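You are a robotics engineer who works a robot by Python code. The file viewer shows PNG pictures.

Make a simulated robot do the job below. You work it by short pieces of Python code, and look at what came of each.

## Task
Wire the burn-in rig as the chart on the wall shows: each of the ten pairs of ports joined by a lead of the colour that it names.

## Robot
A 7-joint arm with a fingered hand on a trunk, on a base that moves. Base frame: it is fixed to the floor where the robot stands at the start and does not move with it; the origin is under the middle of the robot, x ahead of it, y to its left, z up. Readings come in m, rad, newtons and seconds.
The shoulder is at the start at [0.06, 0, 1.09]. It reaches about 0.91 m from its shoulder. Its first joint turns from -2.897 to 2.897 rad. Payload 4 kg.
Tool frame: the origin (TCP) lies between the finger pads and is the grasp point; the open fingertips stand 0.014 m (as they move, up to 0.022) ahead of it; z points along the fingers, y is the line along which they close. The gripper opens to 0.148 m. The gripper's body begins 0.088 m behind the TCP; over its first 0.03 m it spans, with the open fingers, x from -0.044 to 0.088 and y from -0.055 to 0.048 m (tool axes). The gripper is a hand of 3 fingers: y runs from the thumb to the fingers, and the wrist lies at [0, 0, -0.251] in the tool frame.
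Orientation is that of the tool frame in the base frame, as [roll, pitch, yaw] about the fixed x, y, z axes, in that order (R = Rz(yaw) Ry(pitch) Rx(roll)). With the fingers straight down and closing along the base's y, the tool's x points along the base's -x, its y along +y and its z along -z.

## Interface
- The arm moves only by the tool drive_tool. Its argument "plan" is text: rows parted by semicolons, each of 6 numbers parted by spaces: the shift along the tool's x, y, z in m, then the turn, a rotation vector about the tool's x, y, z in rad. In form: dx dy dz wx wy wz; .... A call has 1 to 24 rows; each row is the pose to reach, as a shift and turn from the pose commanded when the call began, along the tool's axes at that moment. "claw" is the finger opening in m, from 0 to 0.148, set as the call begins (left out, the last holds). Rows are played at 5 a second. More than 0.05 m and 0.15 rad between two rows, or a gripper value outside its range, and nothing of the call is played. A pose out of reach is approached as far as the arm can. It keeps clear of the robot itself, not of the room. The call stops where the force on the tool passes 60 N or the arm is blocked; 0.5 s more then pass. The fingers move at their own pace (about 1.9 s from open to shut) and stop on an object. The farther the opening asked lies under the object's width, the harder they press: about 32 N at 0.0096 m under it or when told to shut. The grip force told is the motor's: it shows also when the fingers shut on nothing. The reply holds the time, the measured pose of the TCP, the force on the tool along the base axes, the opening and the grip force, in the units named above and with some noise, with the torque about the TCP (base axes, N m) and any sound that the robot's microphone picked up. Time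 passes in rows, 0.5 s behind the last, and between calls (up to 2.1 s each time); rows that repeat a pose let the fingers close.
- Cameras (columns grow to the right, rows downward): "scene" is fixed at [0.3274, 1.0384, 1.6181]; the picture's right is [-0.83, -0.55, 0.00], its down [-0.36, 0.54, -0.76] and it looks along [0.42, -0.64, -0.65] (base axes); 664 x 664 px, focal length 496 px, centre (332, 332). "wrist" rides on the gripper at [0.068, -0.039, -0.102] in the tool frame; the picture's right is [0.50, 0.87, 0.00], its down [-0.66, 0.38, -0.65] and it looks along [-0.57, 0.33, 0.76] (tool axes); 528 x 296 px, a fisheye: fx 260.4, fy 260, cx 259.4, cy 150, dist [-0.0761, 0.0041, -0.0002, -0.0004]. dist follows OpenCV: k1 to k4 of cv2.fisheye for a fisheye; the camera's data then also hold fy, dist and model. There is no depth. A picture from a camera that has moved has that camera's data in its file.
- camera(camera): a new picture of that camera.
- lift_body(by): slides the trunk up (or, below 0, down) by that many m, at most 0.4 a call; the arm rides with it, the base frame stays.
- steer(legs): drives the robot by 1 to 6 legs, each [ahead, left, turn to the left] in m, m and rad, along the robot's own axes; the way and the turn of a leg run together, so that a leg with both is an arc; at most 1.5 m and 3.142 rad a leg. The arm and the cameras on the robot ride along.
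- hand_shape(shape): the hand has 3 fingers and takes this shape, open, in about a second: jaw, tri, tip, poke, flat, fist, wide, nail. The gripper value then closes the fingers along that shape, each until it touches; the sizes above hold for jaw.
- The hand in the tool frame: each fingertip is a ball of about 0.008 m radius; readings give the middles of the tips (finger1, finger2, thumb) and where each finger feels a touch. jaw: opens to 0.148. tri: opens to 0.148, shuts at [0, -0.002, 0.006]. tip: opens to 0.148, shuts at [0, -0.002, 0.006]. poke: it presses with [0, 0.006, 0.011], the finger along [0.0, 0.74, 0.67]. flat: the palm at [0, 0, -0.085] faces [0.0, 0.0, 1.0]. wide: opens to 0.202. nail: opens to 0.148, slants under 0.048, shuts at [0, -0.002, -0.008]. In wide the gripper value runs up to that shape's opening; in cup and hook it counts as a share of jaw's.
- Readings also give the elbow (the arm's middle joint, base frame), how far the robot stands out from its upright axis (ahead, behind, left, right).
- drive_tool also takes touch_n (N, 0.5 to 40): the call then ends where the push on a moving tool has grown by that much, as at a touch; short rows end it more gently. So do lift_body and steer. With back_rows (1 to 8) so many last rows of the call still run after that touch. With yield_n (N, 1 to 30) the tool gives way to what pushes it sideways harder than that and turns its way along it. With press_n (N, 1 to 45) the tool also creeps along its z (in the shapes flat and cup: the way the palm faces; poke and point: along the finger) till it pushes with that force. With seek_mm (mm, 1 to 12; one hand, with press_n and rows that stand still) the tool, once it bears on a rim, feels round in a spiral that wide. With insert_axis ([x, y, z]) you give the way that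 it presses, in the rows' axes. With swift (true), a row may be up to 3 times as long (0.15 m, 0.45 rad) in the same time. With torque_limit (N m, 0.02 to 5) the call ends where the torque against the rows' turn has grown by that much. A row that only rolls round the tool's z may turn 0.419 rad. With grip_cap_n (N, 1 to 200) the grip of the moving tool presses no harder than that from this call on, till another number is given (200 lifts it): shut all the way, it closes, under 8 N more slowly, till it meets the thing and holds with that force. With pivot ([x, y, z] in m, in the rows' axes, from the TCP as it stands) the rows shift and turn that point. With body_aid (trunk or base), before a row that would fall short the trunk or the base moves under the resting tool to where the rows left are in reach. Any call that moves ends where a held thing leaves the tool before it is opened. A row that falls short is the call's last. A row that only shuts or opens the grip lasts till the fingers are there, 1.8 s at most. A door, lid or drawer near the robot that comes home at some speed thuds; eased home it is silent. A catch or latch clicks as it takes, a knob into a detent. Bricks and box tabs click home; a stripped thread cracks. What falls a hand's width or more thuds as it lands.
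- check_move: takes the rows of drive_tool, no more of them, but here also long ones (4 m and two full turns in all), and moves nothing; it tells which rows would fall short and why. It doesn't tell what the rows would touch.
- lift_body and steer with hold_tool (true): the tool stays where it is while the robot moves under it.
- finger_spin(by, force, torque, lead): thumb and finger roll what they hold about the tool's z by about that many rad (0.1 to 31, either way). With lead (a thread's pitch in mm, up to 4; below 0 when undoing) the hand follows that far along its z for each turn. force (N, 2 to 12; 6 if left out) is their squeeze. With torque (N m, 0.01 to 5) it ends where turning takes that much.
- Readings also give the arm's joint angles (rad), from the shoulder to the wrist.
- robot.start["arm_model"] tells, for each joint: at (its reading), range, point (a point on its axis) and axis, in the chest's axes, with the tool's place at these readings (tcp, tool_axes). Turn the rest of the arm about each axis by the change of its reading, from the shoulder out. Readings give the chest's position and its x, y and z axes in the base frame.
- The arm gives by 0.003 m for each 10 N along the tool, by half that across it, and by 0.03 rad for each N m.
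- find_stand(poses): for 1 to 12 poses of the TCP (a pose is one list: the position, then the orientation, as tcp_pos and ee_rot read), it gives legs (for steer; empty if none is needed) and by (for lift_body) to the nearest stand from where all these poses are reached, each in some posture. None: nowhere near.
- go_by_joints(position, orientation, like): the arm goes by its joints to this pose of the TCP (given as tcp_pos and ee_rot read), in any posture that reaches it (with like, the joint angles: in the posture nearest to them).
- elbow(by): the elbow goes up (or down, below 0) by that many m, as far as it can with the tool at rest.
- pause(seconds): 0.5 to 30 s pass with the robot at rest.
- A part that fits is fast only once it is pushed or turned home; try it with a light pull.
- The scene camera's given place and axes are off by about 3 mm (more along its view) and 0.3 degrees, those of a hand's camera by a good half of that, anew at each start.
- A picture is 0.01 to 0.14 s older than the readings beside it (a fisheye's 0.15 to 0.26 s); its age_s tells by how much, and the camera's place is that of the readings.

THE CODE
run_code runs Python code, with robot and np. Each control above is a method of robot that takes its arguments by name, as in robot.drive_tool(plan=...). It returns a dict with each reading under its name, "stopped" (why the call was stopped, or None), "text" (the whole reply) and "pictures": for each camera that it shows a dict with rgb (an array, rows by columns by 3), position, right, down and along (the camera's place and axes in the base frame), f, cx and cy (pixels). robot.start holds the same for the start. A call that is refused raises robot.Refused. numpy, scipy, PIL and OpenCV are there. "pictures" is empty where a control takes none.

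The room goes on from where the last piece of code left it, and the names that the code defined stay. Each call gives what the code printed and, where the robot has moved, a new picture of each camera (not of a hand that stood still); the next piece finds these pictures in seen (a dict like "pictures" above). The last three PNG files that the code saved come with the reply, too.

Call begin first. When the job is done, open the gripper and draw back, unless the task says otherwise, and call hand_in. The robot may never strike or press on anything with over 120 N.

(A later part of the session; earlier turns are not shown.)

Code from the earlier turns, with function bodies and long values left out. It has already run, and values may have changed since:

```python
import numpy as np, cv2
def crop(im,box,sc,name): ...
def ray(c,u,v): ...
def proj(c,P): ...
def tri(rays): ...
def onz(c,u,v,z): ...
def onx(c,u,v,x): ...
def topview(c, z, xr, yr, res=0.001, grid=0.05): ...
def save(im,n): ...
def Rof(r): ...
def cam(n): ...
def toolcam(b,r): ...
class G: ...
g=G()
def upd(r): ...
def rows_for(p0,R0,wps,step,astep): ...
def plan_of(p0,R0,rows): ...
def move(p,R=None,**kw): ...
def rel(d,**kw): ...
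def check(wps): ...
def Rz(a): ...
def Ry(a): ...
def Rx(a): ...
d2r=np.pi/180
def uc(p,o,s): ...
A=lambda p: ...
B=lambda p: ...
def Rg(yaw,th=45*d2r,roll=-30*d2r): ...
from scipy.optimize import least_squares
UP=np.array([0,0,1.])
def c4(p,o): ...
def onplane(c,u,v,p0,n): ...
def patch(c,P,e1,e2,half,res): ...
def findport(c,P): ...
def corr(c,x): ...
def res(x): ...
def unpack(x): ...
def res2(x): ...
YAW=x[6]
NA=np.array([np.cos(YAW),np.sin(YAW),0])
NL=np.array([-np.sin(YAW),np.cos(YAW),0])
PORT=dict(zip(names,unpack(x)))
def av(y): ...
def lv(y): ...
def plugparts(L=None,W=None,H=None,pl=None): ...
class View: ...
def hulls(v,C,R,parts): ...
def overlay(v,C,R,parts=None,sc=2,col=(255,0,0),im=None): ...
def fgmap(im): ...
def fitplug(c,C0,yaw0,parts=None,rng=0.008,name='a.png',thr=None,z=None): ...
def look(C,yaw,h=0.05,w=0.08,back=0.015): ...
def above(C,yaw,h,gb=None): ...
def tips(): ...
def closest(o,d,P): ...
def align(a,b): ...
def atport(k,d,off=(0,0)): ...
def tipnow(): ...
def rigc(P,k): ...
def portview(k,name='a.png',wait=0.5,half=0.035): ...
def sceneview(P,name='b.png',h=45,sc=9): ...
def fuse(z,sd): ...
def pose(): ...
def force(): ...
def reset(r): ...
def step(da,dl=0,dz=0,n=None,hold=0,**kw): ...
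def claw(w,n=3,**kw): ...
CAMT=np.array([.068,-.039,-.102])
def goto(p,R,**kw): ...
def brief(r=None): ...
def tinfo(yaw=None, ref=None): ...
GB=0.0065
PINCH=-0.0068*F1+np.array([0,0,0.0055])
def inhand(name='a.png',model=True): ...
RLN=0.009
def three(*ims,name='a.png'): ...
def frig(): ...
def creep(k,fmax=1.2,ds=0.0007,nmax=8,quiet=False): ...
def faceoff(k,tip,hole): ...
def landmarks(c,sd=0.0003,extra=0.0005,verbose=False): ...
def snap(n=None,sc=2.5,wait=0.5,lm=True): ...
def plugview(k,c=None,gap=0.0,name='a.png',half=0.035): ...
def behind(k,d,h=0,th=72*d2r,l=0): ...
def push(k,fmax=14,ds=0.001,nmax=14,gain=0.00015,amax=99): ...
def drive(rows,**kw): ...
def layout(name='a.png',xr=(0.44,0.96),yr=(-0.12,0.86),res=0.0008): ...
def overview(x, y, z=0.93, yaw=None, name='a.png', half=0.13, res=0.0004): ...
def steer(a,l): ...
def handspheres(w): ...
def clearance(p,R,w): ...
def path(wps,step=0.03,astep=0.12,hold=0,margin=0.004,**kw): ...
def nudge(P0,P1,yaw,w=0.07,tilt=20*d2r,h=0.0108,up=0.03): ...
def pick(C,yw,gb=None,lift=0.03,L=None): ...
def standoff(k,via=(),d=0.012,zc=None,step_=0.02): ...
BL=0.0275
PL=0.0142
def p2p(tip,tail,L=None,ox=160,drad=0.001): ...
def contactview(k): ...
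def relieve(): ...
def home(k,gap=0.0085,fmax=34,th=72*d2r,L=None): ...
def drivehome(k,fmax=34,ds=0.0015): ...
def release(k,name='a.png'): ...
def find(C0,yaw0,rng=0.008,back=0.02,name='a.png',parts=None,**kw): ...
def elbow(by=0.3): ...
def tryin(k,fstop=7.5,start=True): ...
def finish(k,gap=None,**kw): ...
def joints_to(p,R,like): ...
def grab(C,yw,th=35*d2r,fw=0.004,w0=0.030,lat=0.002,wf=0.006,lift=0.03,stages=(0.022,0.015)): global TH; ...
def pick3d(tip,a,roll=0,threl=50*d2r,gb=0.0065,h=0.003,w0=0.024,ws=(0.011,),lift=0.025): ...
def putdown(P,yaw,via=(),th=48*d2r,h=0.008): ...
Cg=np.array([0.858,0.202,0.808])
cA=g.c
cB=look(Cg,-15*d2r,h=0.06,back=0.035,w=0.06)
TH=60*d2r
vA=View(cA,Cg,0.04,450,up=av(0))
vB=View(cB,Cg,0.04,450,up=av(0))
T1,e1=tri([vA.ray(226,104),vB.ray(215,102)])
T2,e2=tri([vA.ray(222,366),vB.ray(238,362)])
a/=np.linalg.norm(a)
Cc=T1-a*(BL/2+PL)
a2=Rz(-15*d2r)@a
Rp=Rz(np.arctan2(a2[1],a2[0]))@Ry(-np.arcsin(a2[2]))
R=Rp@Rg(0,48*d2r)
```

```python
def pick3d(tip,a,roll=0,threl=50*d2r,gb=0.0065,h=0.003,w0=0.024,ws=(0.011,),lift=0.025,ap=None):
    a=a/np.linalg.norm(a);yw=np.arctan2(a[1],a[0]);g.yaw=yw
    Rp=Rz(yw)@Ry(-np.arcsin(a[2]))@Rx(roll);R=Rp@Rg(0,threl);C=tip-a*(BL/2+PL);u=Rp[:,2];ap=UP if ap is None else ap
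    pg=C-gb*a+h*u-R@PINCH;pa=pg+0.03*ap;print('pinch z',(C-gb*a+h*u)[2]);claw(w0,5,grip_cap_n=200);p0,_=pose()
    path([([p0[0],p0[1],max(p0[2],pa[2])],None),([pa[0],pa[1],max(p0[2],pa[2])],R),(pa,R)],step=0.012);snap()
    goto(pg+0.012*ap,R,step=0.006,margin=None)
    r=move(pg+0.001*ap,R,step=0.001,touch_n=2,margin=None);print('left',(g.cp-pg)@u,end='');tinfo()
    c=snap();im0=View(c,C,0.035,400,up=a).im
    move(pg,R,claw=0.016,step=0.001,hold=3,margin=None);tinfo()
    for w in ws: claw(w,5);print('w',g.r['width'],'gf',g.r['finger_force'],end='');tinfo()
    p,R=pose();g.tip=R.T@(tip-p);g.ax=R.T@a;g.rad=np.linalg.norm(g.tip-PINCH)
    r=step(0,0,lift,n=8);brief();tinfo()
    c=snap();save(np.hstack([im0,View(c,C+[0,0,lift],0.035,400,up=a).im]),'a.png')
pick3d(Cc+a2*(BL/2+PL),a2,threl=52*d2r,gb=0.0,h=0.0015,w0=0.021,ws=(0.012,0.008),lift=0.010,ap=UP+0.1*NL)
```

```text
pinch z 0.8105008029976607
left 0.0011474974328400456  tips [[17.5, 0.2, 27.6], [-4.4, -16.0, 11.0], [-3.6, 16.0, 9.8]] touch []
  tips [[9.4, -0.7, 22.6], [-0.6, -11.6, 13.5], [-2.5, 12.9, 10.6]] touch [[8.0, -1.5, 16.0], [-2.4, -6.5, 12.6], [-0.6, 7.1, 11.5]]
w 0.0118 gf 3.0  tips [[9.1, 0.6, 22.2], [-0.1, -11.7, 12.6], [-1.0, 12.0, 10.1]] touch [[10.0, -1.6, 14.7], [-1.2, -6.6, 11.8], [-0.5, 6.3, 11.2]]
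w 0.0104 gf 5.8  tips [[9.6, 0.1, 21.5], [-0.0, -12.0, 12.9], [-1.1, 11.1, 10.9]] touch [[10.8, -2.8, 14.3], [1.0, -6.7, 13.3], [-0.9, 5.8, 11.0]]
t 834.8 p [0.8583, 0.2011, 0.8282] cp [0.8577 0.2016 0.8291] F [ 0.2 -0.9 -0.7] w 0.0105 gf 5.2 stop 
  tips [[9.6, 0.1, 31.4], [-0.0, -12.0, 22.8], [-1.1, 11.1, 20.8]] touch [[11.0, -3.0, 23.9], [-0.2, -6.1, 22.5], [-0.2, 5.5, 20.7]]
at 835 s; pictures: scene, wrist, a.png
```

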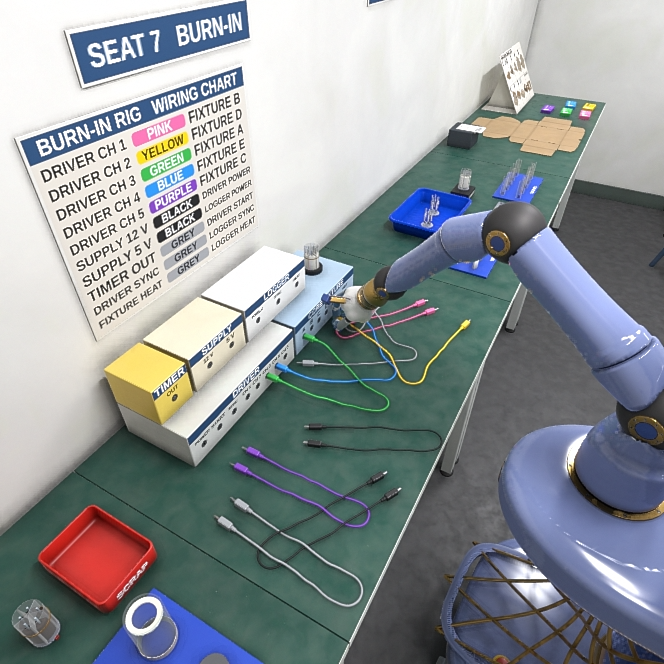

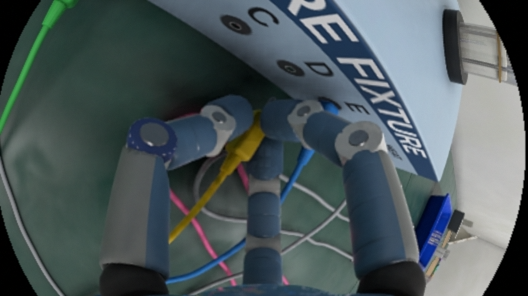

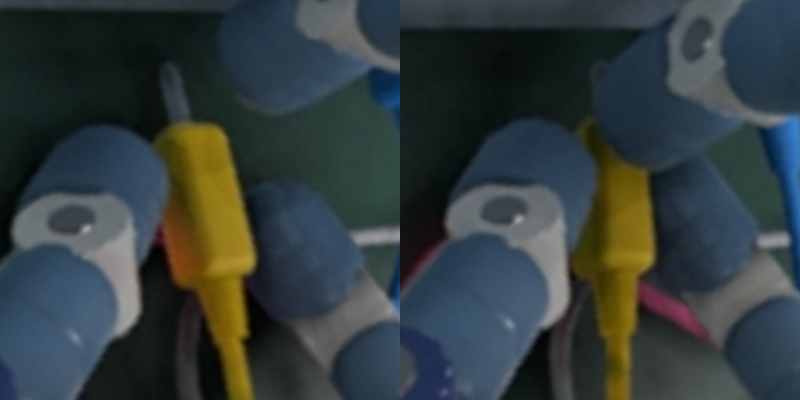

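```python
p,R=pose();move(p+[-0.02,0.02,0.012],R,step=0.006)
putdown((0.817,0.272),3*d2r,via=[(0.78,0.26,0.05),(0.755,0.27,0.04),(0.77,0.272,0.03)],th=50*d2r)
C,yw=find((0.817,0.272),3*d2r,rng=0.008,back=0.03,thr=0.36)
```

```text
STOPPED stopped in row 12: the force on the tool changed by as much as was ask
  tips [[9.1, 0.1, 21.2], [1.0, -12.0, 11.3], [0.3, 11.0, 9.0]] touch [[10.1, -3.2, 14.0], [0.9, -6.2, 11.3], [0.5, 6.6, 7.9]]
plug [0.8155 0.2704 0.8058] yaw 6.8 shift mm [-1.4625 -1.5701] score 0.82
joints [0.293, 0.75, -0.012, 2.054, -0.469, -0.74, 1.234] elbow [0.4348, 0.3002, 1.2881]
at 849 s; pictures: scene, wrist, a.png
```

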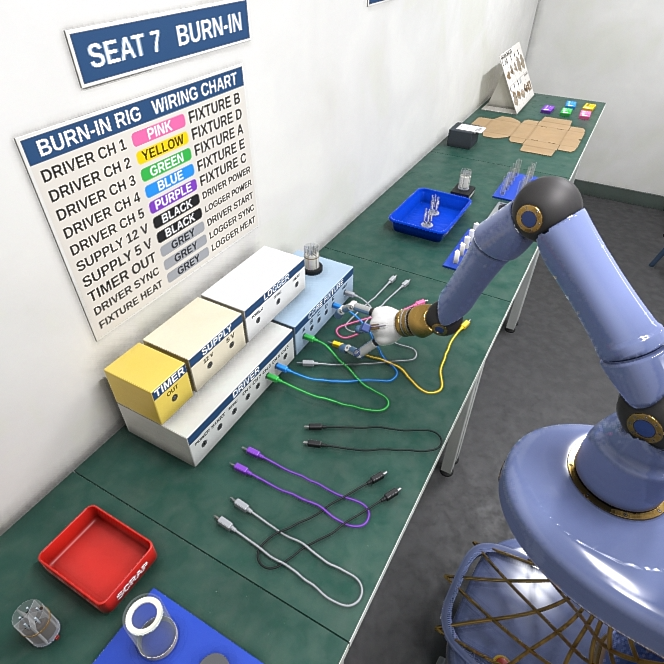

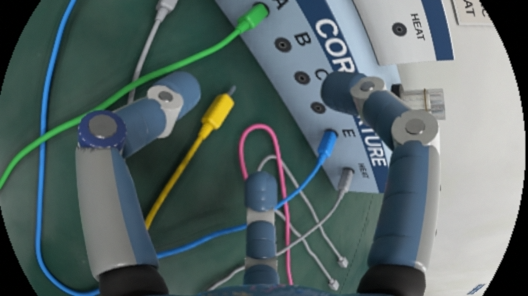

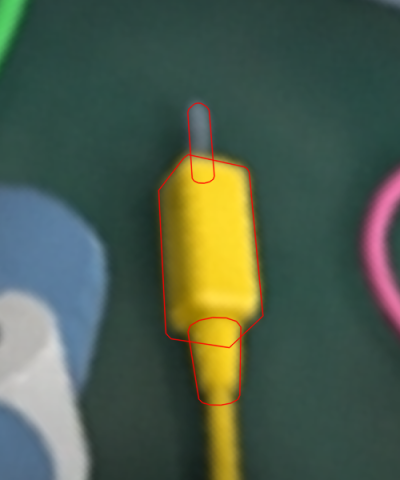

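```python
def pick(C,yw,gb=None,lift=0.03,L=None,cap=18,wmin=0.006):
    g.yaw=yw;gb=gb or GB
    goto(*above(C,yw,0.020,gb),claw=0.021,step=0.012,grip_cap_n=200);claw(0.021,2)
    goto(*above(C,yw,0.007,gb),step=0.005,margin=None)
    r=move(*above(C,yw,-0.004,gb),step=0.001,touch_n=2.5,margin=None);z0=g.cp[2]
    if not r['stopped']: print('no touch')
    step(0,0,-0.002,n=3,hold=2,claw=0.015);print('F',force().round(1),end='');tinfo()
    step(0,0,-0.001,n=3,hold=3,claw=0.011)
    claw(0.0,7,grip_cap_n=cap);print('F',force().round(1),'w',g.r['width'],'gf',g.r['finger_force'],end='');tinfo()
    p,R=pose();p[2]=z0-0.001
    g.tip=R.T@(C+av(yw)*((L or BL)/2+PL)-p);g.ax=R.T@av(yw);g.rad=np.linalg.norm(g.tip-PINCH)
    r=step(0,0,lift,n=8);brief()
    if r['stopped'] or r['width']<wmin: raise Exception('lost')
def standoff(k,via=(),d=0.012,zc=None,step_=0.02):
    p,R=pose();p1,R1=atport(k,0.035,(0,0.012));zc=zc or max(p[2],p1[2])
    g.yaw=YAW
    path([([p[0],p[1],zc],R)]+list(via)+[([p1[0],p1[1],zc],R1),(p1,R1)],step=step_,astep=0.10)
    if g.r['stopped'] or g.r['width']<0.006: brief();raise Exception('lost')
    goto(*atport(k,d),step=0.008)
    o,im=inhand();brief();tinfo();print('tip',rigc(tipnow(),k),'joints',g.r['joint angles'],'elbow',g.r['elbow'])
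pick(C+0.0004*av(yw),yw)
standoff('D')
```

```text
STOPPED stopped in row 8: the force on the tool changed by as much as was aske
F [ 0.1 -0.2  1.5]  tips [[10.8, 0.7, 27.0], [1.5, -12.7, 8.9], [1.5, 12.9, 9.2]] touch [None, [1.2, -6.2, 9.7], [2.5, 7.7, 6.6]]
F [ 0.2 -0.3  1.3] w 0.0116 gf 12.1  tips [[2.2, -1.2, 19.5], [1.4, -10.9, 8.8], [1.5, 11.2, 8.0]] touch [[6.1, -1.2, 12.0], [1.6, -6.9, 9.7], [1.1, 5.4, 10.0]]
t 860.6 p [0.8082, 0.2691, 0.8465] cp [0.8082 0.2695 0.847 ] F [-0.1 -0.5  0. ] w 0.012 gf 12.7 stop 
t 864.3 p [0.8459, 0.2052, 0.8475] cp [0.846  0.2056 0.847 ] F [-0.18 -0.18  0.22] w 0.0116 gf 12.3 stop 
  tips [[1.6, -0.5, 49.0], [2.5, -11.8, 40.0], [1.5, 10.2, 39.0]] touch [[6.0, -3.1, 42.4], [1.4, -6.8, 39.9], [1.7, 5.5, 39.8]]
tip [-12.2772  -0.2085  -1.2399] joints [0.431, 0.923, 0.033, 1.716, -0.73, -0.614, 1.4] elbow [0.4543, 0.2578, 1.2394]
at 864 s; pictures: scene, wrist, a.png
```

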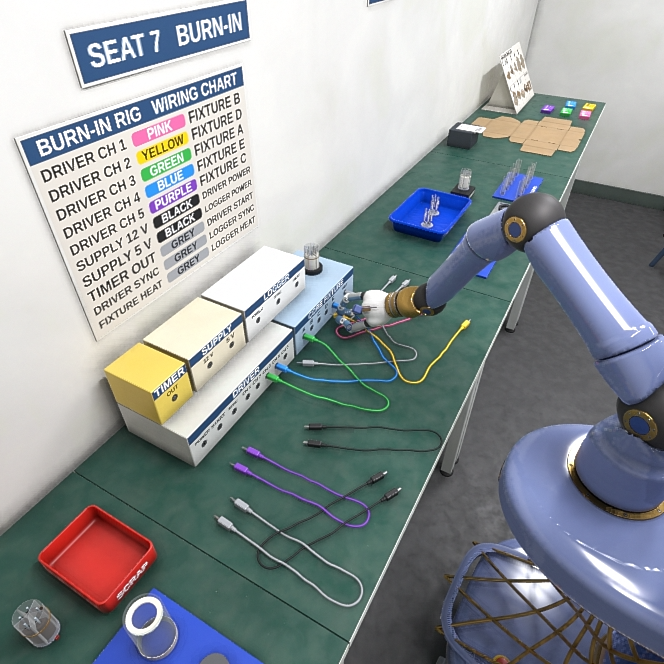

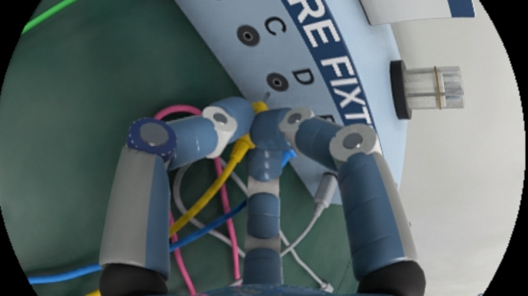

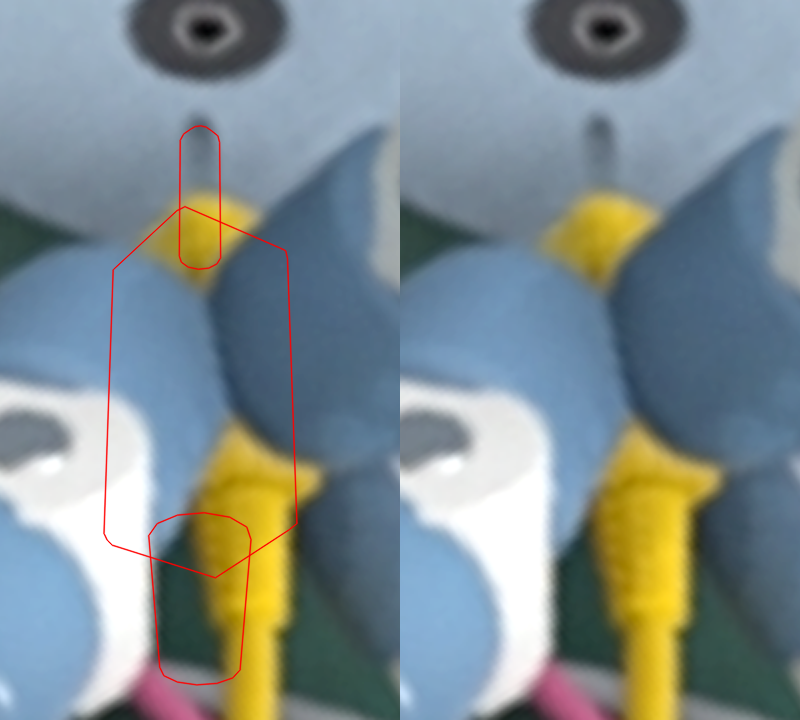

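```python
def p2p(tip,tail,L=None,ox=160,drad=0.0025,vert=-0.0025):
    L=L or BL+PL+RLN;v=g.v;p,R=g.vp
    o,d1=v.ray((tip[0]+ox)/2-.25,(tip[1]+3)/2-.25);_,d2=v.ray((tail[0]+ox)/2-.25,tail[1]/2-.25)
    mid=p+R@PINCH;LT=R@np.array([.5,-.866,0]);t0=p+R@g.tip;a0=R@g.ax
    def f(x):
        A=o+d1*x[0];B=o+d2*x[1];a=(A-B)/np.linalg.norm(A-B);Q=A+a*((mid-A)@a)
        return [(np.linalg.norm(A-B)-L)/0.0006,((Q-mid)@LT+0.0005)/0.0008,((Q-mid)[2]-vert)/0.0015,(np.linalg.norm(A-mid)-g.rad-drad)/0.001]
    s=least_squares(f,[np.linalg.norm(t0-o),np.linalg.norm(t0-a0*L-o)]);x=s.x
    A=o+d1*x[0];B=o+d2*x[1];a=(A-B)/np.linalg.norm(A-B)
    print('res',np.round(s.fun,2),'tip moved',(np.array([NA,NL,UP])@(A-t0)*1000).round(1),'pitch %.1f yaw %.1f'%(np.arcsin(a[2])/d2r,(np.arctan2(a[1],a[0])-YAW)/d2r))
    g.tip=R.T@(A-p);g.ax=R.T@a
p2p((199,116),(250,612),drad=0.003)
finish('D',fstop=6.5)
```

```text
res [ 0.69 -1.   -0.18 -1.31] tip moved [ 1.7  0.  -0.1] pitch -4.8 yaw 2.0
-1.9 [-0.1 -0.1 -0.2]; -1.1 [-0.7  0.1  0.2]; -0.7 [-1.7 -0.2 -0. ]; 0.6 [-1.1 -0.8  0.6]; 1.6 [-0.9 -0.9  0.5]; 2.0 [-2.5 -0.2  1.4]; 2.5 [-3.8 -0.3  1.2]; 3.5 [-3.9  0.2  1.3]; 4.7 [-3.3  0.6  1.2]; 5.7 [-3.4  0.   1.1]; 6.3 [-4.3  0.1  1.5]; 7.1 [-5.  -0.7  1.2]; 7.3 [-7.  -0.1  1.7]; 
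tip [ 9.9147 -0.2022  2.0389]
in 7.326204824087959
F [-0.2  0.1  0.6] w 0.0038  tips [[9.6, -0.8, 46.4], [4.4, -7.0, 30.6], [3.9, 7.8, 29.8]] touch [[12.0, -0.5, 40.9], [5.7, -1.9, 32.6], [6.2, 2.8, 33.3]]
0.1 [-4. -1.  3.] ; 0.6 [-7. -1.  4.] ; 1.6 [-8. -1.  4.] ; 2.4 [-10.  -1.   2.] ; 3.3 [-12.  -1.   2.] ; 4.1 [-14.  -0.   2.] ; 6.1 [-12.  -1.   1.] snap; 7.2 [-13.  -1.   2.] ; 8.0 [-15.  -1.   2.] ; 7.5 [-21.  -1.   2.] ; 
SNAP None
at 903 s; pictures: scene, wrist, a.png
```

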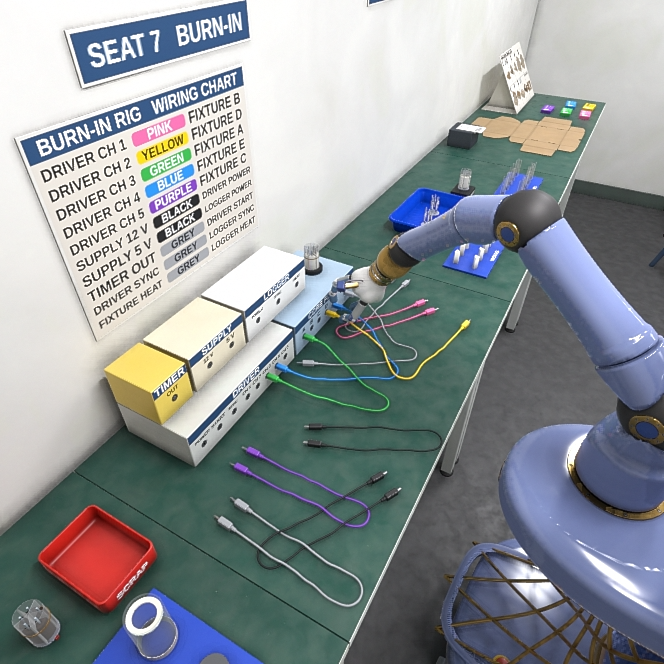

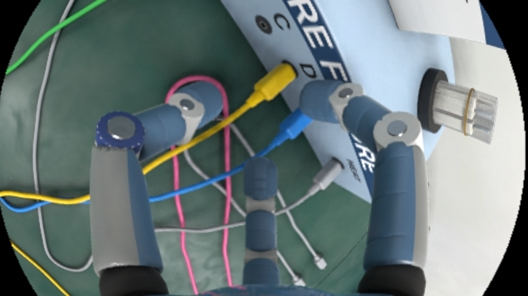

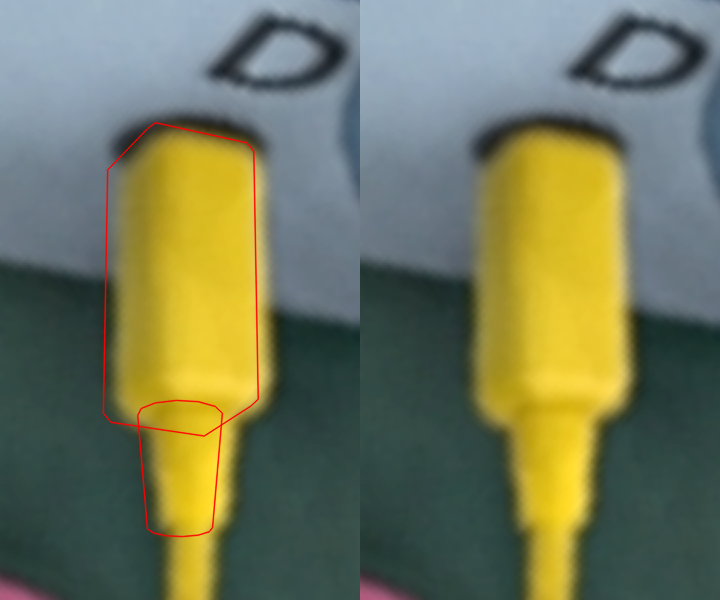

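```python
def leave(z=0.93):
    p,R=pose();path([(p+[-0.02,0,0.025],R),([p[0]-0.06,p[1],max(z,p[2]+0.025)],Rg(YAW,63*d2r))],claw=0.04);print('j',g.r['joint angles'])
leave()
path([((0.70,0.13,0.93),Rg(-35*d2r,63*d2r)),((0.60,0.05,0.91),Rg(-90*d2r,62*d2r))]);print('j',g.r['joint angles'])
C,yw=find((0.584,0.024),-93*d2r,rng=0.010,thr=0.36)
```

```text
j [0.478, 0.637, 0.003, 2.019, -0.775, -0.705, 1.421]
j [-0.021, 0.731, -0.335, 1.962, 1.735, -0.846, 0.476]
plug [0.584  0.0236 0.8058] yaw -97.4 shift mm [ 0.0045 -0.3626] score 0.25
joints [0.003, 0.817, -0.325, 1.958, 1.745, -0.812, 0.559] elbow [0.4575, 0.3644, 1.2706]
at 911 s; pictures: scene, wrist, a.png
```

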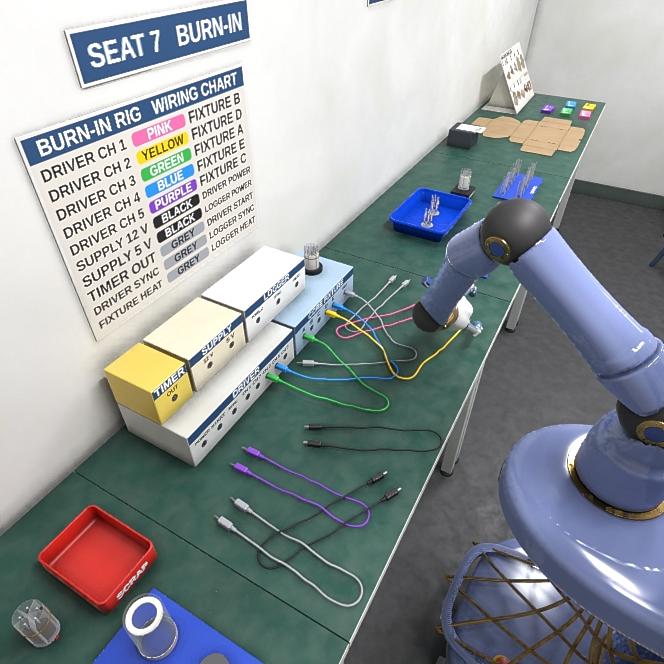

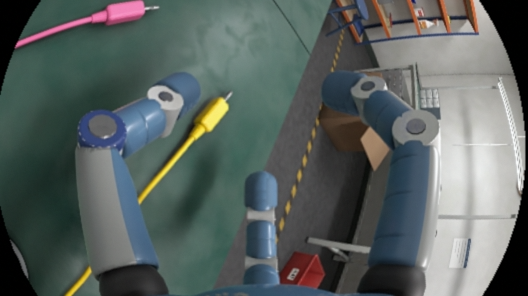

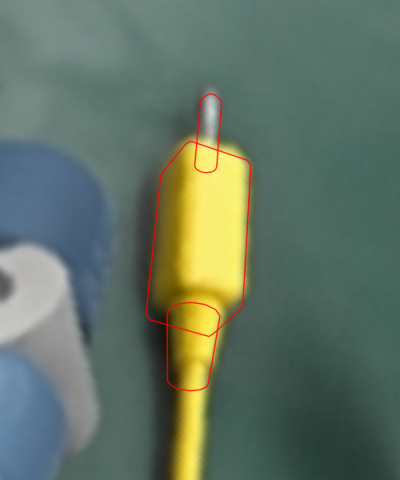

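```python
pick(C+0.001*av(yw),yw)
p,R=pose()
wp=[((0.59,0.06,0.90),R),((0.61,0.22,0.94),Rg(-70*d2r,TH)),((0.64,0.38,0.93),Rg(-45*d2r,TH)),((0.71,0.48,0.90),Rg(-15*d2r,TH))]
print(check(wp).split('\n')[0]);path(wp,step=0.025,astep=0.1);brief();print(g.r['joint angles'])
standoff('CH2')
```

```text
STOPPED stopped in row 7: the force on the tool changed by as much as was aske
F [ 0.2 -0.2  0.5]  tips [[8.5, 1.0, 25.4], [1.2, -12.0, 9.8], [0.5, 13.6, 9.7]] touch [None, [0.8, -6.3, 10.0], [0.2, 7.0, 9.5]]
F [-0.5 -0.4  2.2] w 0.0137 gf 17.6  tips [[-0.2, -0.6, 19.4], [0.4, -11.0, 11.3], [1.1, 9.9, 10.9]] touch [[5.9, -0.0, 13.1], [1.2, -6.8, 11.3], [1.9, 6.1, 10.3]]
t 923.4 p [0.5844, 0.0299, 0.847] cp [0.5847 0.0305 0.8478] F [0.1 0.  0.2] w 0.013 gf 16.6 stop 
every row is in reach
t 928.5 p [0.7097, 0.4781, 0.9] cp [0.7099 0.4793 0.9   ] F [-0.7  0.  -0.4] w 0.0131 gf 18.3 stop 
[-0.471, 0.595, -0.002, 2.241, 0.902, -0.841, 0.778]
t 933.8 p [0.8244, 0.5016, 0.8474] cp [0.8242 0.5021 0.8456] F [0.07 0.45 0.07] w 0.0113 gf 12.5 stop 
  tips [[0.6, -0.5, 46.7], [3.0, -11.8, 40.6], [0.7, 11.0, 37.8]] touch [[4.6, -3.4, 39.3], [2.3, -6.8, 38.5], [1.7, 5.2, 38.1]]
tip [-12.0272  -0.933   -1.3884] joints [-0.204, 0.857, 0.054, 1.901, 0.264, -0.681, 0.89] elbow [0.4596, 0.4362, 1.2572]
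at 934 s; pictures: scene, wrist, a.png
```

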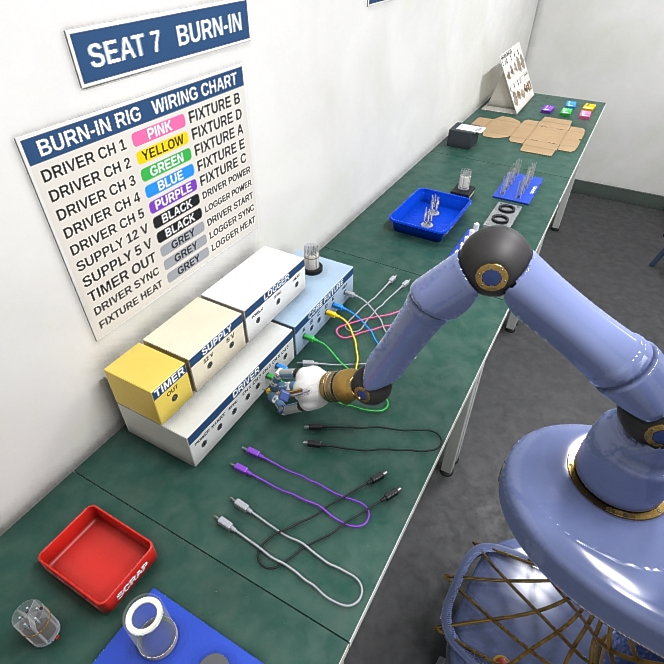

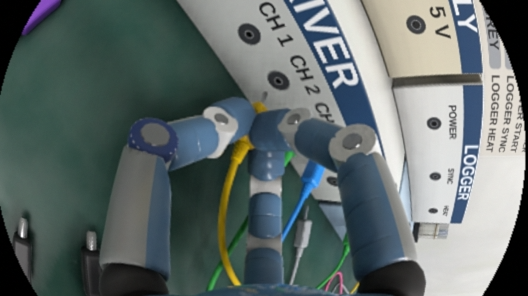

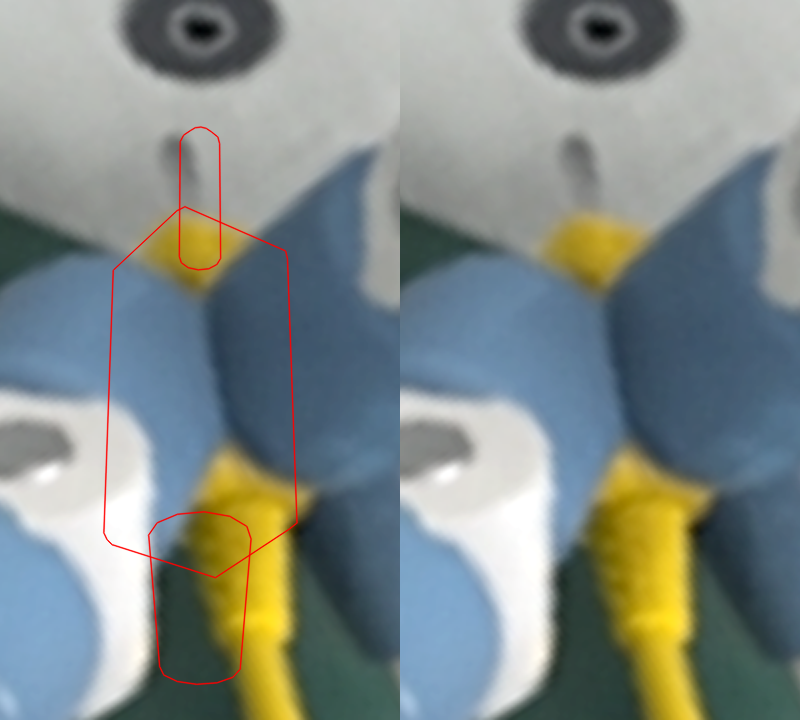

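```python
p2p((174,133),(256,630),drad=0.003,vert=-0.003)
if finish('CH2',fstop=6.5): leave()
```

```text
res [ 0.95 -1.43 -0.03 -1.8 ] tip moved [ 0.8  1.3 -2.3] pitch -6.0 yaw 5.0
-2.1 [-0.1  0.2  0.2]; -2.2 [-3.2 -0.3  0.8]; 
face -2.198714193514625
tip in port frame (a,l,z) mm [-1.0043 -0.1933  0.1882] F [-3.13 -0.37  0.46]
at 939 s; pictures: scene, wrist, a.png
```

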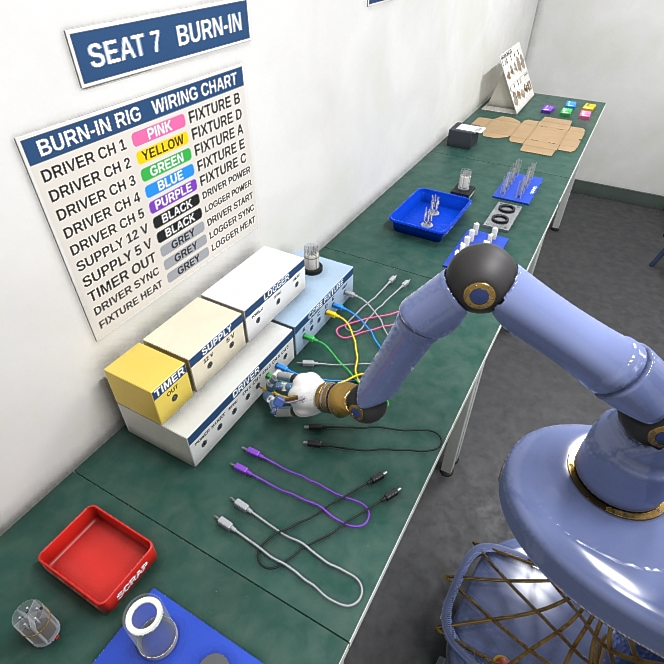

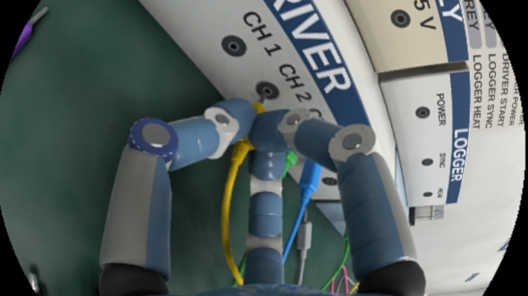

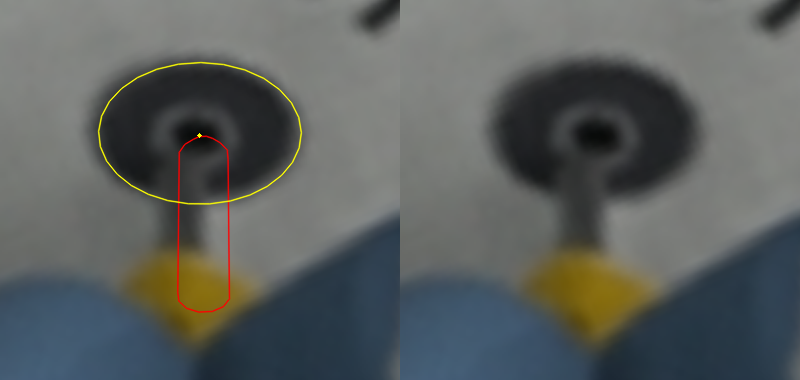

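```python
def retry(k,tip,hole,depth,ox=400):
    e=faceoff(k,(tip[0]-ox+160,tip[1]+104),(hole[0]-ox+160,hole[1]+100))
    p,R=pose();t=tipnow();cur=t-PORT[k];new=t+e-(cur-(cur@NA)*NA)+NA*(-depth/1000-0.0008)
    g.tip=R.T@(new-p);step(-0.005,n=3)
retry('CH2',(582,152),(596,136),-2.2)
if finish('CH2',fstop=6.5): leave()
```

```text
tip off hole (l,z) mm -0.600557422457734 -2.276360273148037
-2.0 [ 0.1 -0.2  0.1]; -0.9 [ 0.1 -0.2 -0.1]; 0.0 [-0.  -0.  -0.1]; 0.9 [ 0.1 -0.1  0.3]; 1.9 [-0.1  0.2  0.2]; 2.5 [-0.8  0.5  0.2]; 3.0 [-2.   0.4  0.6]; 3.8 [-2.6  0.6  0.6]; 4.6 [-2.9  0.7  1. ]; 5.1 [-4.3  0.7  1.1]; 6.6 [-2.9  0.2  0.9]; 7.4 [-3.5  0.2  0.7]; 7.9 [-4.9 -0.1  0.9]; 8.7 [-5.3  0.6  0.9]; 8.9 [-7.7  0.1  1.3]; 
tip [11.6859  0.6019  0.3731]
in 8.851384329888266
F [-1.6 -0.5  0.2] w 0.0015  tips [[10.6, 0.2, 44.4], [4.3, -7.7, 29.1], [4.0, 8.0, 29.7]] touch [[10.4, -0.8, 39.3], [7.4, -3.7, 31.0], [5.2, 3.2, 32.3]]
-0.4 [-5. -1.  1.] ; 0.2 [-8. -2.  1.] ; 1.1 [-10.  -2.   1.] ; 1.3 [-13.  -2.   3.] ; 2.2 [-15.  -1.   2.] ; 2.5 [-18.  -2.   2.] ; 5.4 [-14.  -0.   2.] snap; 6.5 [-15.   1.   2.] ; 6.4 [-20.  -1.   2.] ; 6.9 [-22.  -1.   2.] ; 
SNAP None
j [-0.3, 0.555, 0.016, 2.21, 0.34, -0.747, 0.897]
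at 982 s; pictures: scene, wrist, a.png
```

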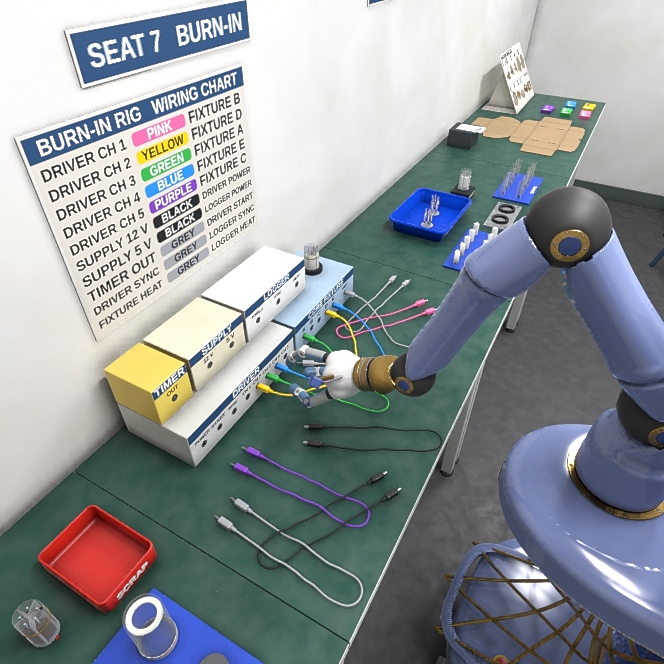

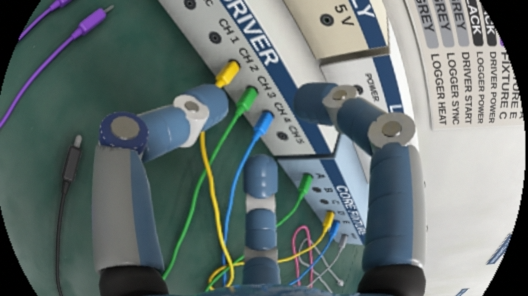

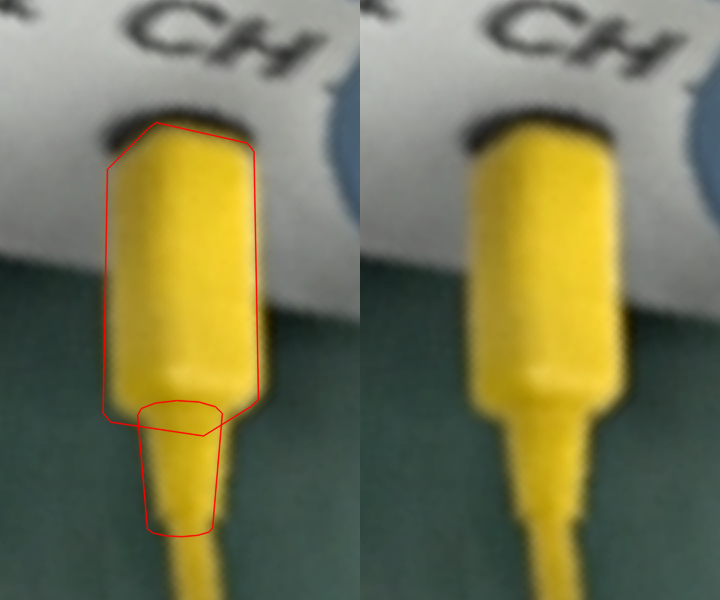

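```python
_p2p=p2p
def p2p(tip,tail,bias=0.0015,drad=0.003,vert=-0.003,**kw):
    _p2p(tip,tail,drad=drad,vert=vert,**kw);d=g.tip-CAMT;g.tip=g.tip+bias*d/np.linalg.norm(d)
path([((0.72,0.30,0.94),Rg(-15*d2r,63*d2r)),((0.68,0.15,0.93),Rg(-60*d2r,63*d2r))]);steer(0.045,-0.03)
P2=np.array([0.685,0.022,0.806]);yw=-120*d2r
print(check([((0.68,0.05,0.91),Rg(-100*d2r,62*d2r)),((0.69,0.04,0.88),Rg(yw,TH)),above(P2,yw,0)]).split('\n')[0])
path([((0.68,0.05,0.91),Rg(-100*d2r,62*d2r))])
C,yw=find(P2,yw,rng=0.010)
```

```text
base [0.1722, 0.3477, 0.007] None
every row is in reach
plug [0.6867 0.0222 0.8058] yaw -118.8 shift mm [1.6831 0.1507] score 0.87
joints [0.098, 1.103, -0.197, 1.227, 2.316, -1.349, 0.206] elbow [0.5498, 0.3114, 1.1843]
at 991 s; pictures: scene, wrist, a.png
```

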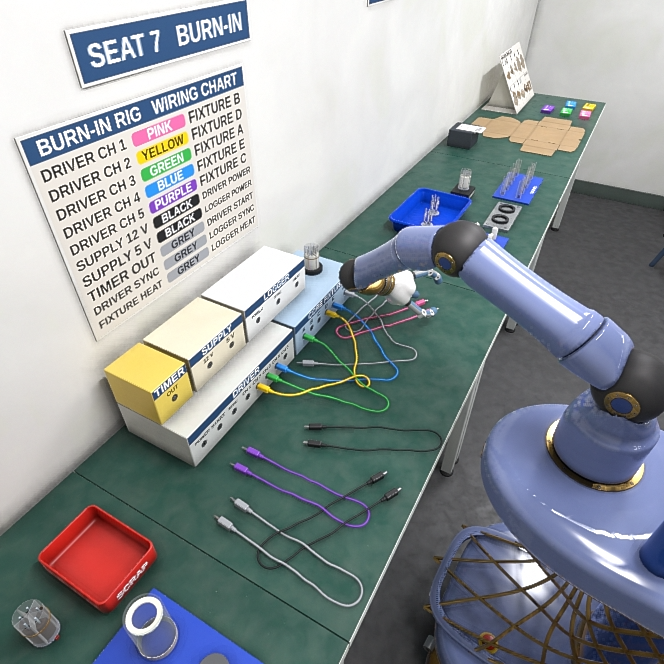

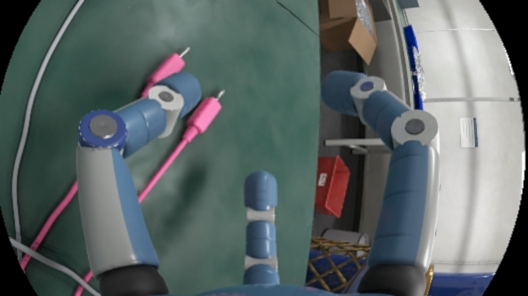

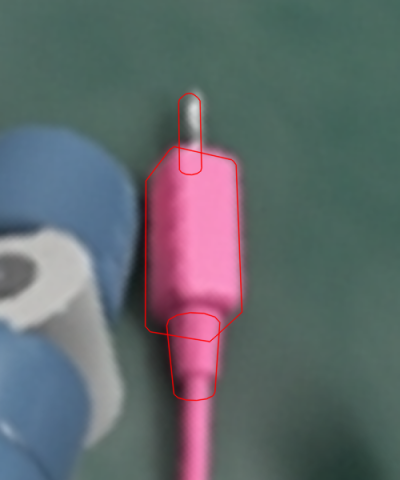

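```python
pick(C+0.0008*av(yw)-0.0005*lv(yw),yw)
p,R=pose()
wp=[((0.66,-0.04,0.88),R),((0.60,-0.20,0.95),Rg(-105*d2r,TH))]
print(check(wp).split('\n')[0]);path(wp,step=0.018,astep=0.1);brief();print(g.r['joint angles'])
```

```text
STOPPED stopped in row 7: the force on the tool changed by as much as was aske
F [-0.6  0.2  0.8]  tips [[7.1, -0.2, 23.9], [1.8, -11.6, 9.5], [1.0, 11.9, 8.8]] touch [None, [1.6, -5.7, 9.9], [1.0, 5.9, 9.2]]
F [-0.8  0.2  3.6] w 0.013 gf 18.2  tips [[1.2, 0.4, 17.5], [0.7, -10.8, 9.0], [2.0, 10.6, 8.4]] touch [[5.6, -1.2, 11.5], [1.4, -6.4, 10.4], [2.1, 5.2, 8.3]]
t 1003.9 p [0.6905, 0.0264, 0.8466] cp [0.69   0.0282 0.8464] F [ 0.   0.2 -1. ] w 0.0129 gf 14.4 stop 
every row is in reach
t 1007.6 p [0.6002, -0.2009, 0.9512] cp [ 0.6001 -0.2004  0.9506] F [-1.2 -0.2 -0.6] w 0.0132 gf 17.8 stop 
[0.457, 0.864, -0.339, 1.464, 1.981, -0.778, -0.026]
at 1008 s; pictures: scene, wrist
```

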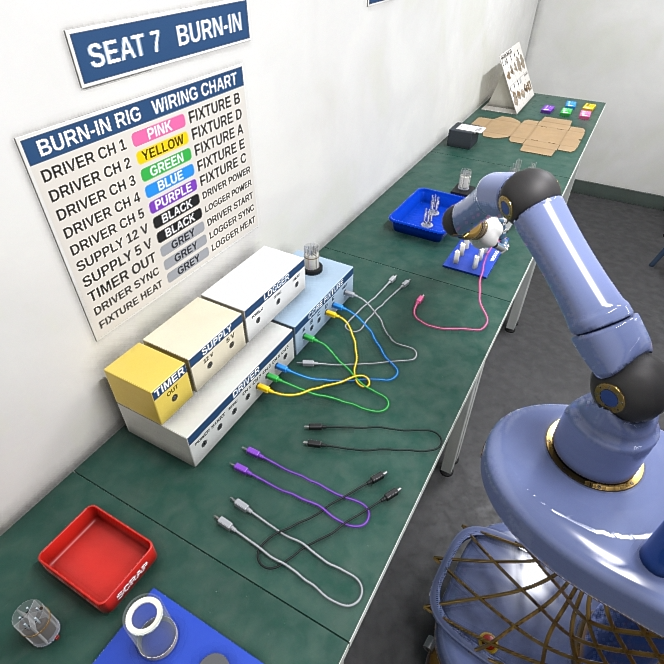

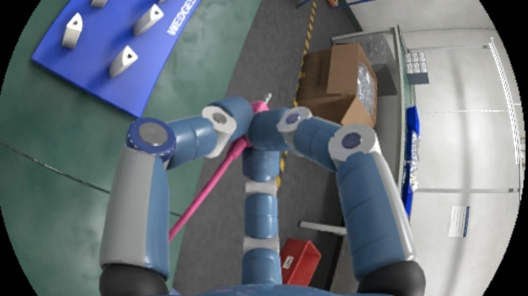

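```python
wp=[((0.62,-0.08,1.06),Rg(-90*d2r,66*d2r)),((0.66,0.10,1.05),Rg(-55*d2r,66*d2r)),((0.73,0.24,0.95),Rg(-15*d2r,63*d2r))]
print(check(wp).split('\n')[0]);path(wp,step=0.025,astep=0.1);brief();print(g.r['joint angles'])
standoff('B',zc=0.90)
```

```text
every row is in reach
t 1012.9 p [0.7282, 0.2416, 0.9507] cp [0.7292 0.2408 0.9503] F [-0.4  0.3  0.2] w 0.0132 gf 18.0 stop 
[0.075, 0.379, -0.101, 2.48, 0.099, -0.81, 1.056]
t 1018.1 p [0.8411, 0.2783, 0.8451] cp [0.8412 0.2783 0.8437] F [-0.08 -0.11 -0.63] w 0.0134 gf 18.2 stop 
  tips [[2.2, -0.2, 44.5], [1.4, -11.2, 37.2], [0.6, 12.5, 35.5]] touch [[1.7, -0.3, 38.0], [1.0, -5.9, 36.3], [0.3, 6.2, 36.9]]
tip [-11.515    0.3569  -1.787 ] joints [0.194, 0.817, -0.026, 2.026, -0.361, -0.768, 1.196] elbow [0.4997, 0.2942, 1.2714]
at 1018 s; pictures: scene, wrist, a.png
```

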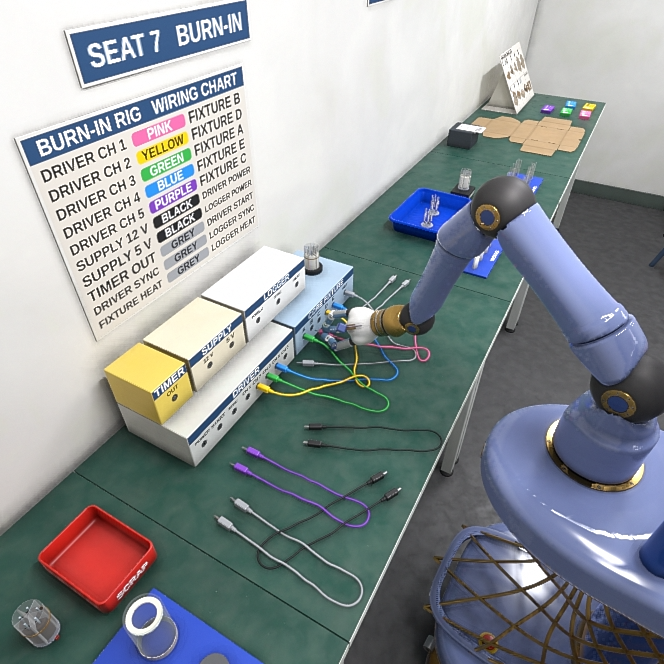

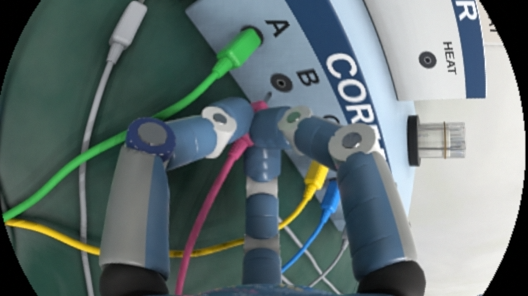

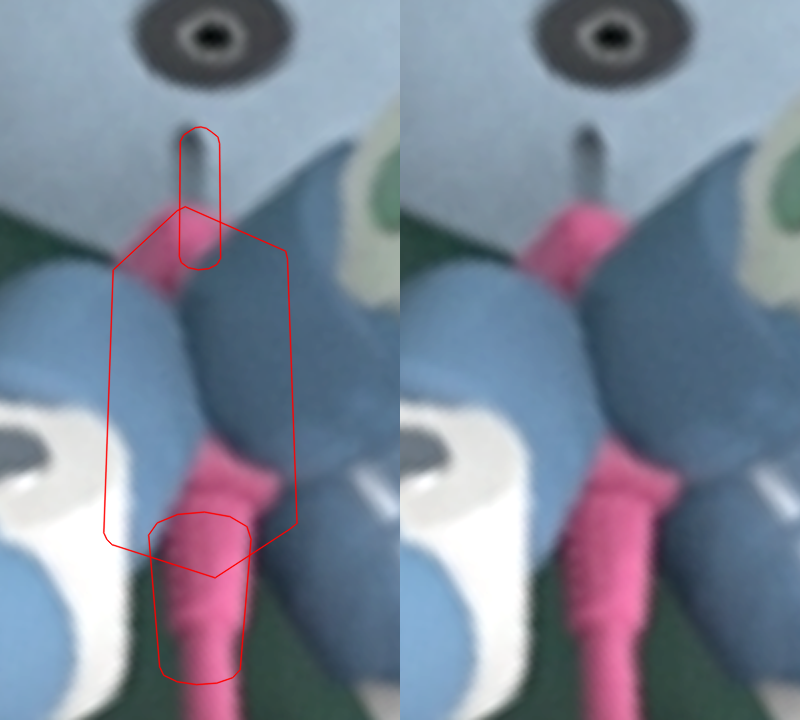

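```python
p2p((188,124),(210,620))
if finish('B',fstop=6.5): leave();layout('b.png',res=0.001)
```

```text
res [ 0.36 -0.44 -0.16 -0.66] tip moved [ 2.2  0.  -1.8] pitch -2.3 yaw 0.6
-2.1 [ 0.2 -0.  -0.2]; -1.2 [-0.1  0.  -0.3]; -0.2 [-0.3  0.1  0. ]; 0.9 [ 0.2 -0.1 -0. ]; 1.7 [-0.4 -0.5  0.6]; 2.6 [-0.6 -0.3  0.2]; 3.1 [-1.4  0.3  0.3]; 3.7 [-2.5  0.2  0.4]; 4.1 [-3.9  0.2  0.6]; 5.1 [-4.   0.5  0.7]; 6.5 [-2.8  0.6  0.7]; 7.6 [-2.7  0.4  0.4]; 8.4 [-3.1 -0.   0.5]; 9.1 [-3.9  0.2  0.6]; 
tip [10.5807  0.2749  0.7806]
in 9.149916918420347
F [-0.4  0.   0.8] w 0.0042  tips [[7.9, 0.3, 43.9], [4.0, -7.6, 29.6], [4.0, 9.5, 30.7]] touch [[11.3, -1.6, 39.3], [4.8, -2.9, 31.3], [4.6, 3.4, 31.5]]
0.0 [-4. -0.  3.] ; 0.5 [-7. -1.  4.] ; 1.2 [-9. -1.  4.] ; 2.0 [-11.  -1.   4.] ; 2.3 [-14.  -1.   3.] ; 3.3 [-16.  -1.   3.] ; 5.8 [-13.   0.   3.] snap; 7.1 [-14.   0.   3.] ; 7.7 [-16.   0.   4.] ; 7.8 [-20.   1.   3.] ; 9.1 [-20.   0.   3.] ; 
SNAP None
j [0.25, 0.508, -0.026, 2.327, -0.421, -0.82, 1.194]
at 1067 s; pictures: scene, wrist, a.png, b.png
```

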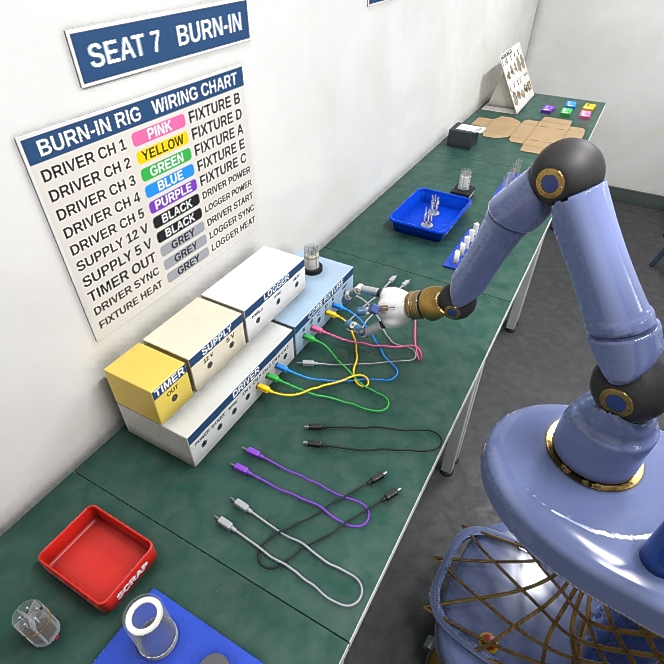

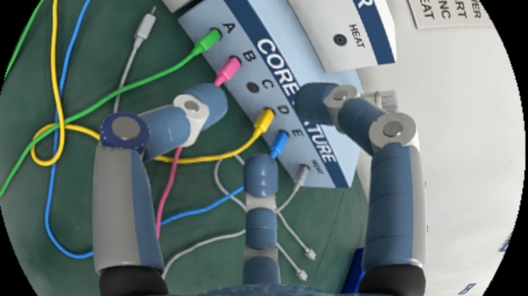

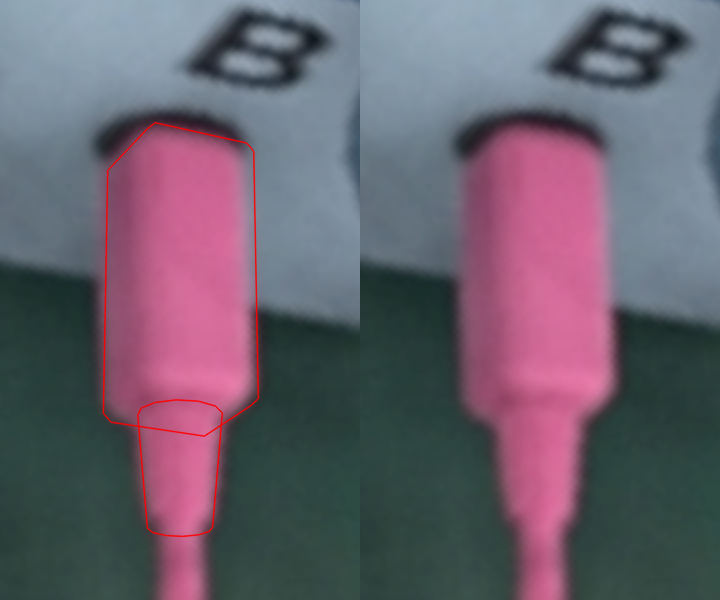

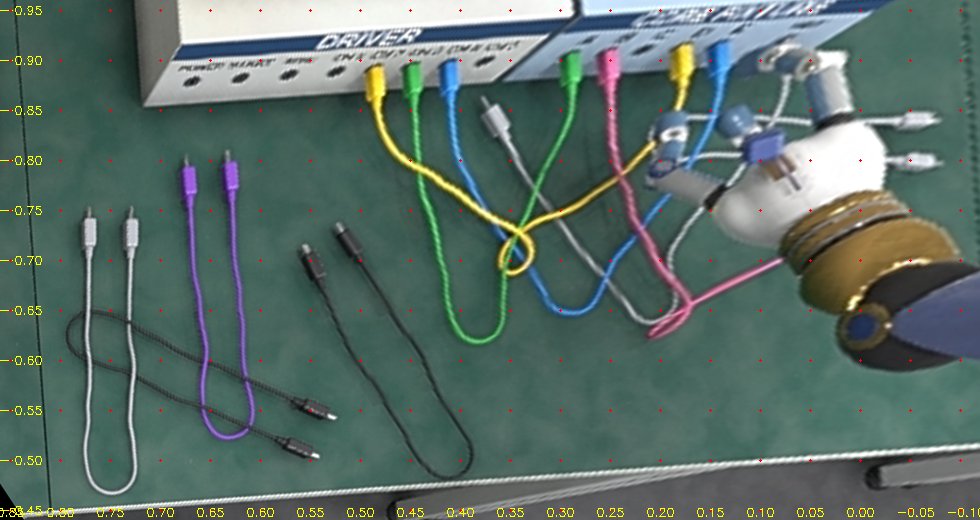

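```python
path([((0.72,0.14,0.94),Rg(-45*d2r,63*d2r)),((0.71,0.04,0.92),Rg(-95*d2r,62*d2r))]);print(g.r['joint angles'])
c=snap();print(onz(c,200,130,0.806))
C,yw=find((0.72,0.005),-105*d2r,rng=0.016)
```

```text
[0.012, 0.846, -0.23, 1.628, 1.981, -1.033, 0.236]
[ 0.6798 -0.0007  0.806 ]
plug [0.7582 0.0204 0.8058] yaw -86.8 shift mm [38.2425 15.4096] score 0.97
joints [0.093, 1.047, -0.183, 1.347, 2.135, -1.148, 0.183] elbow [0.5403, 0.3094, 1.2018]
at 1074 s; pictures: scene, wrist, a.png
```

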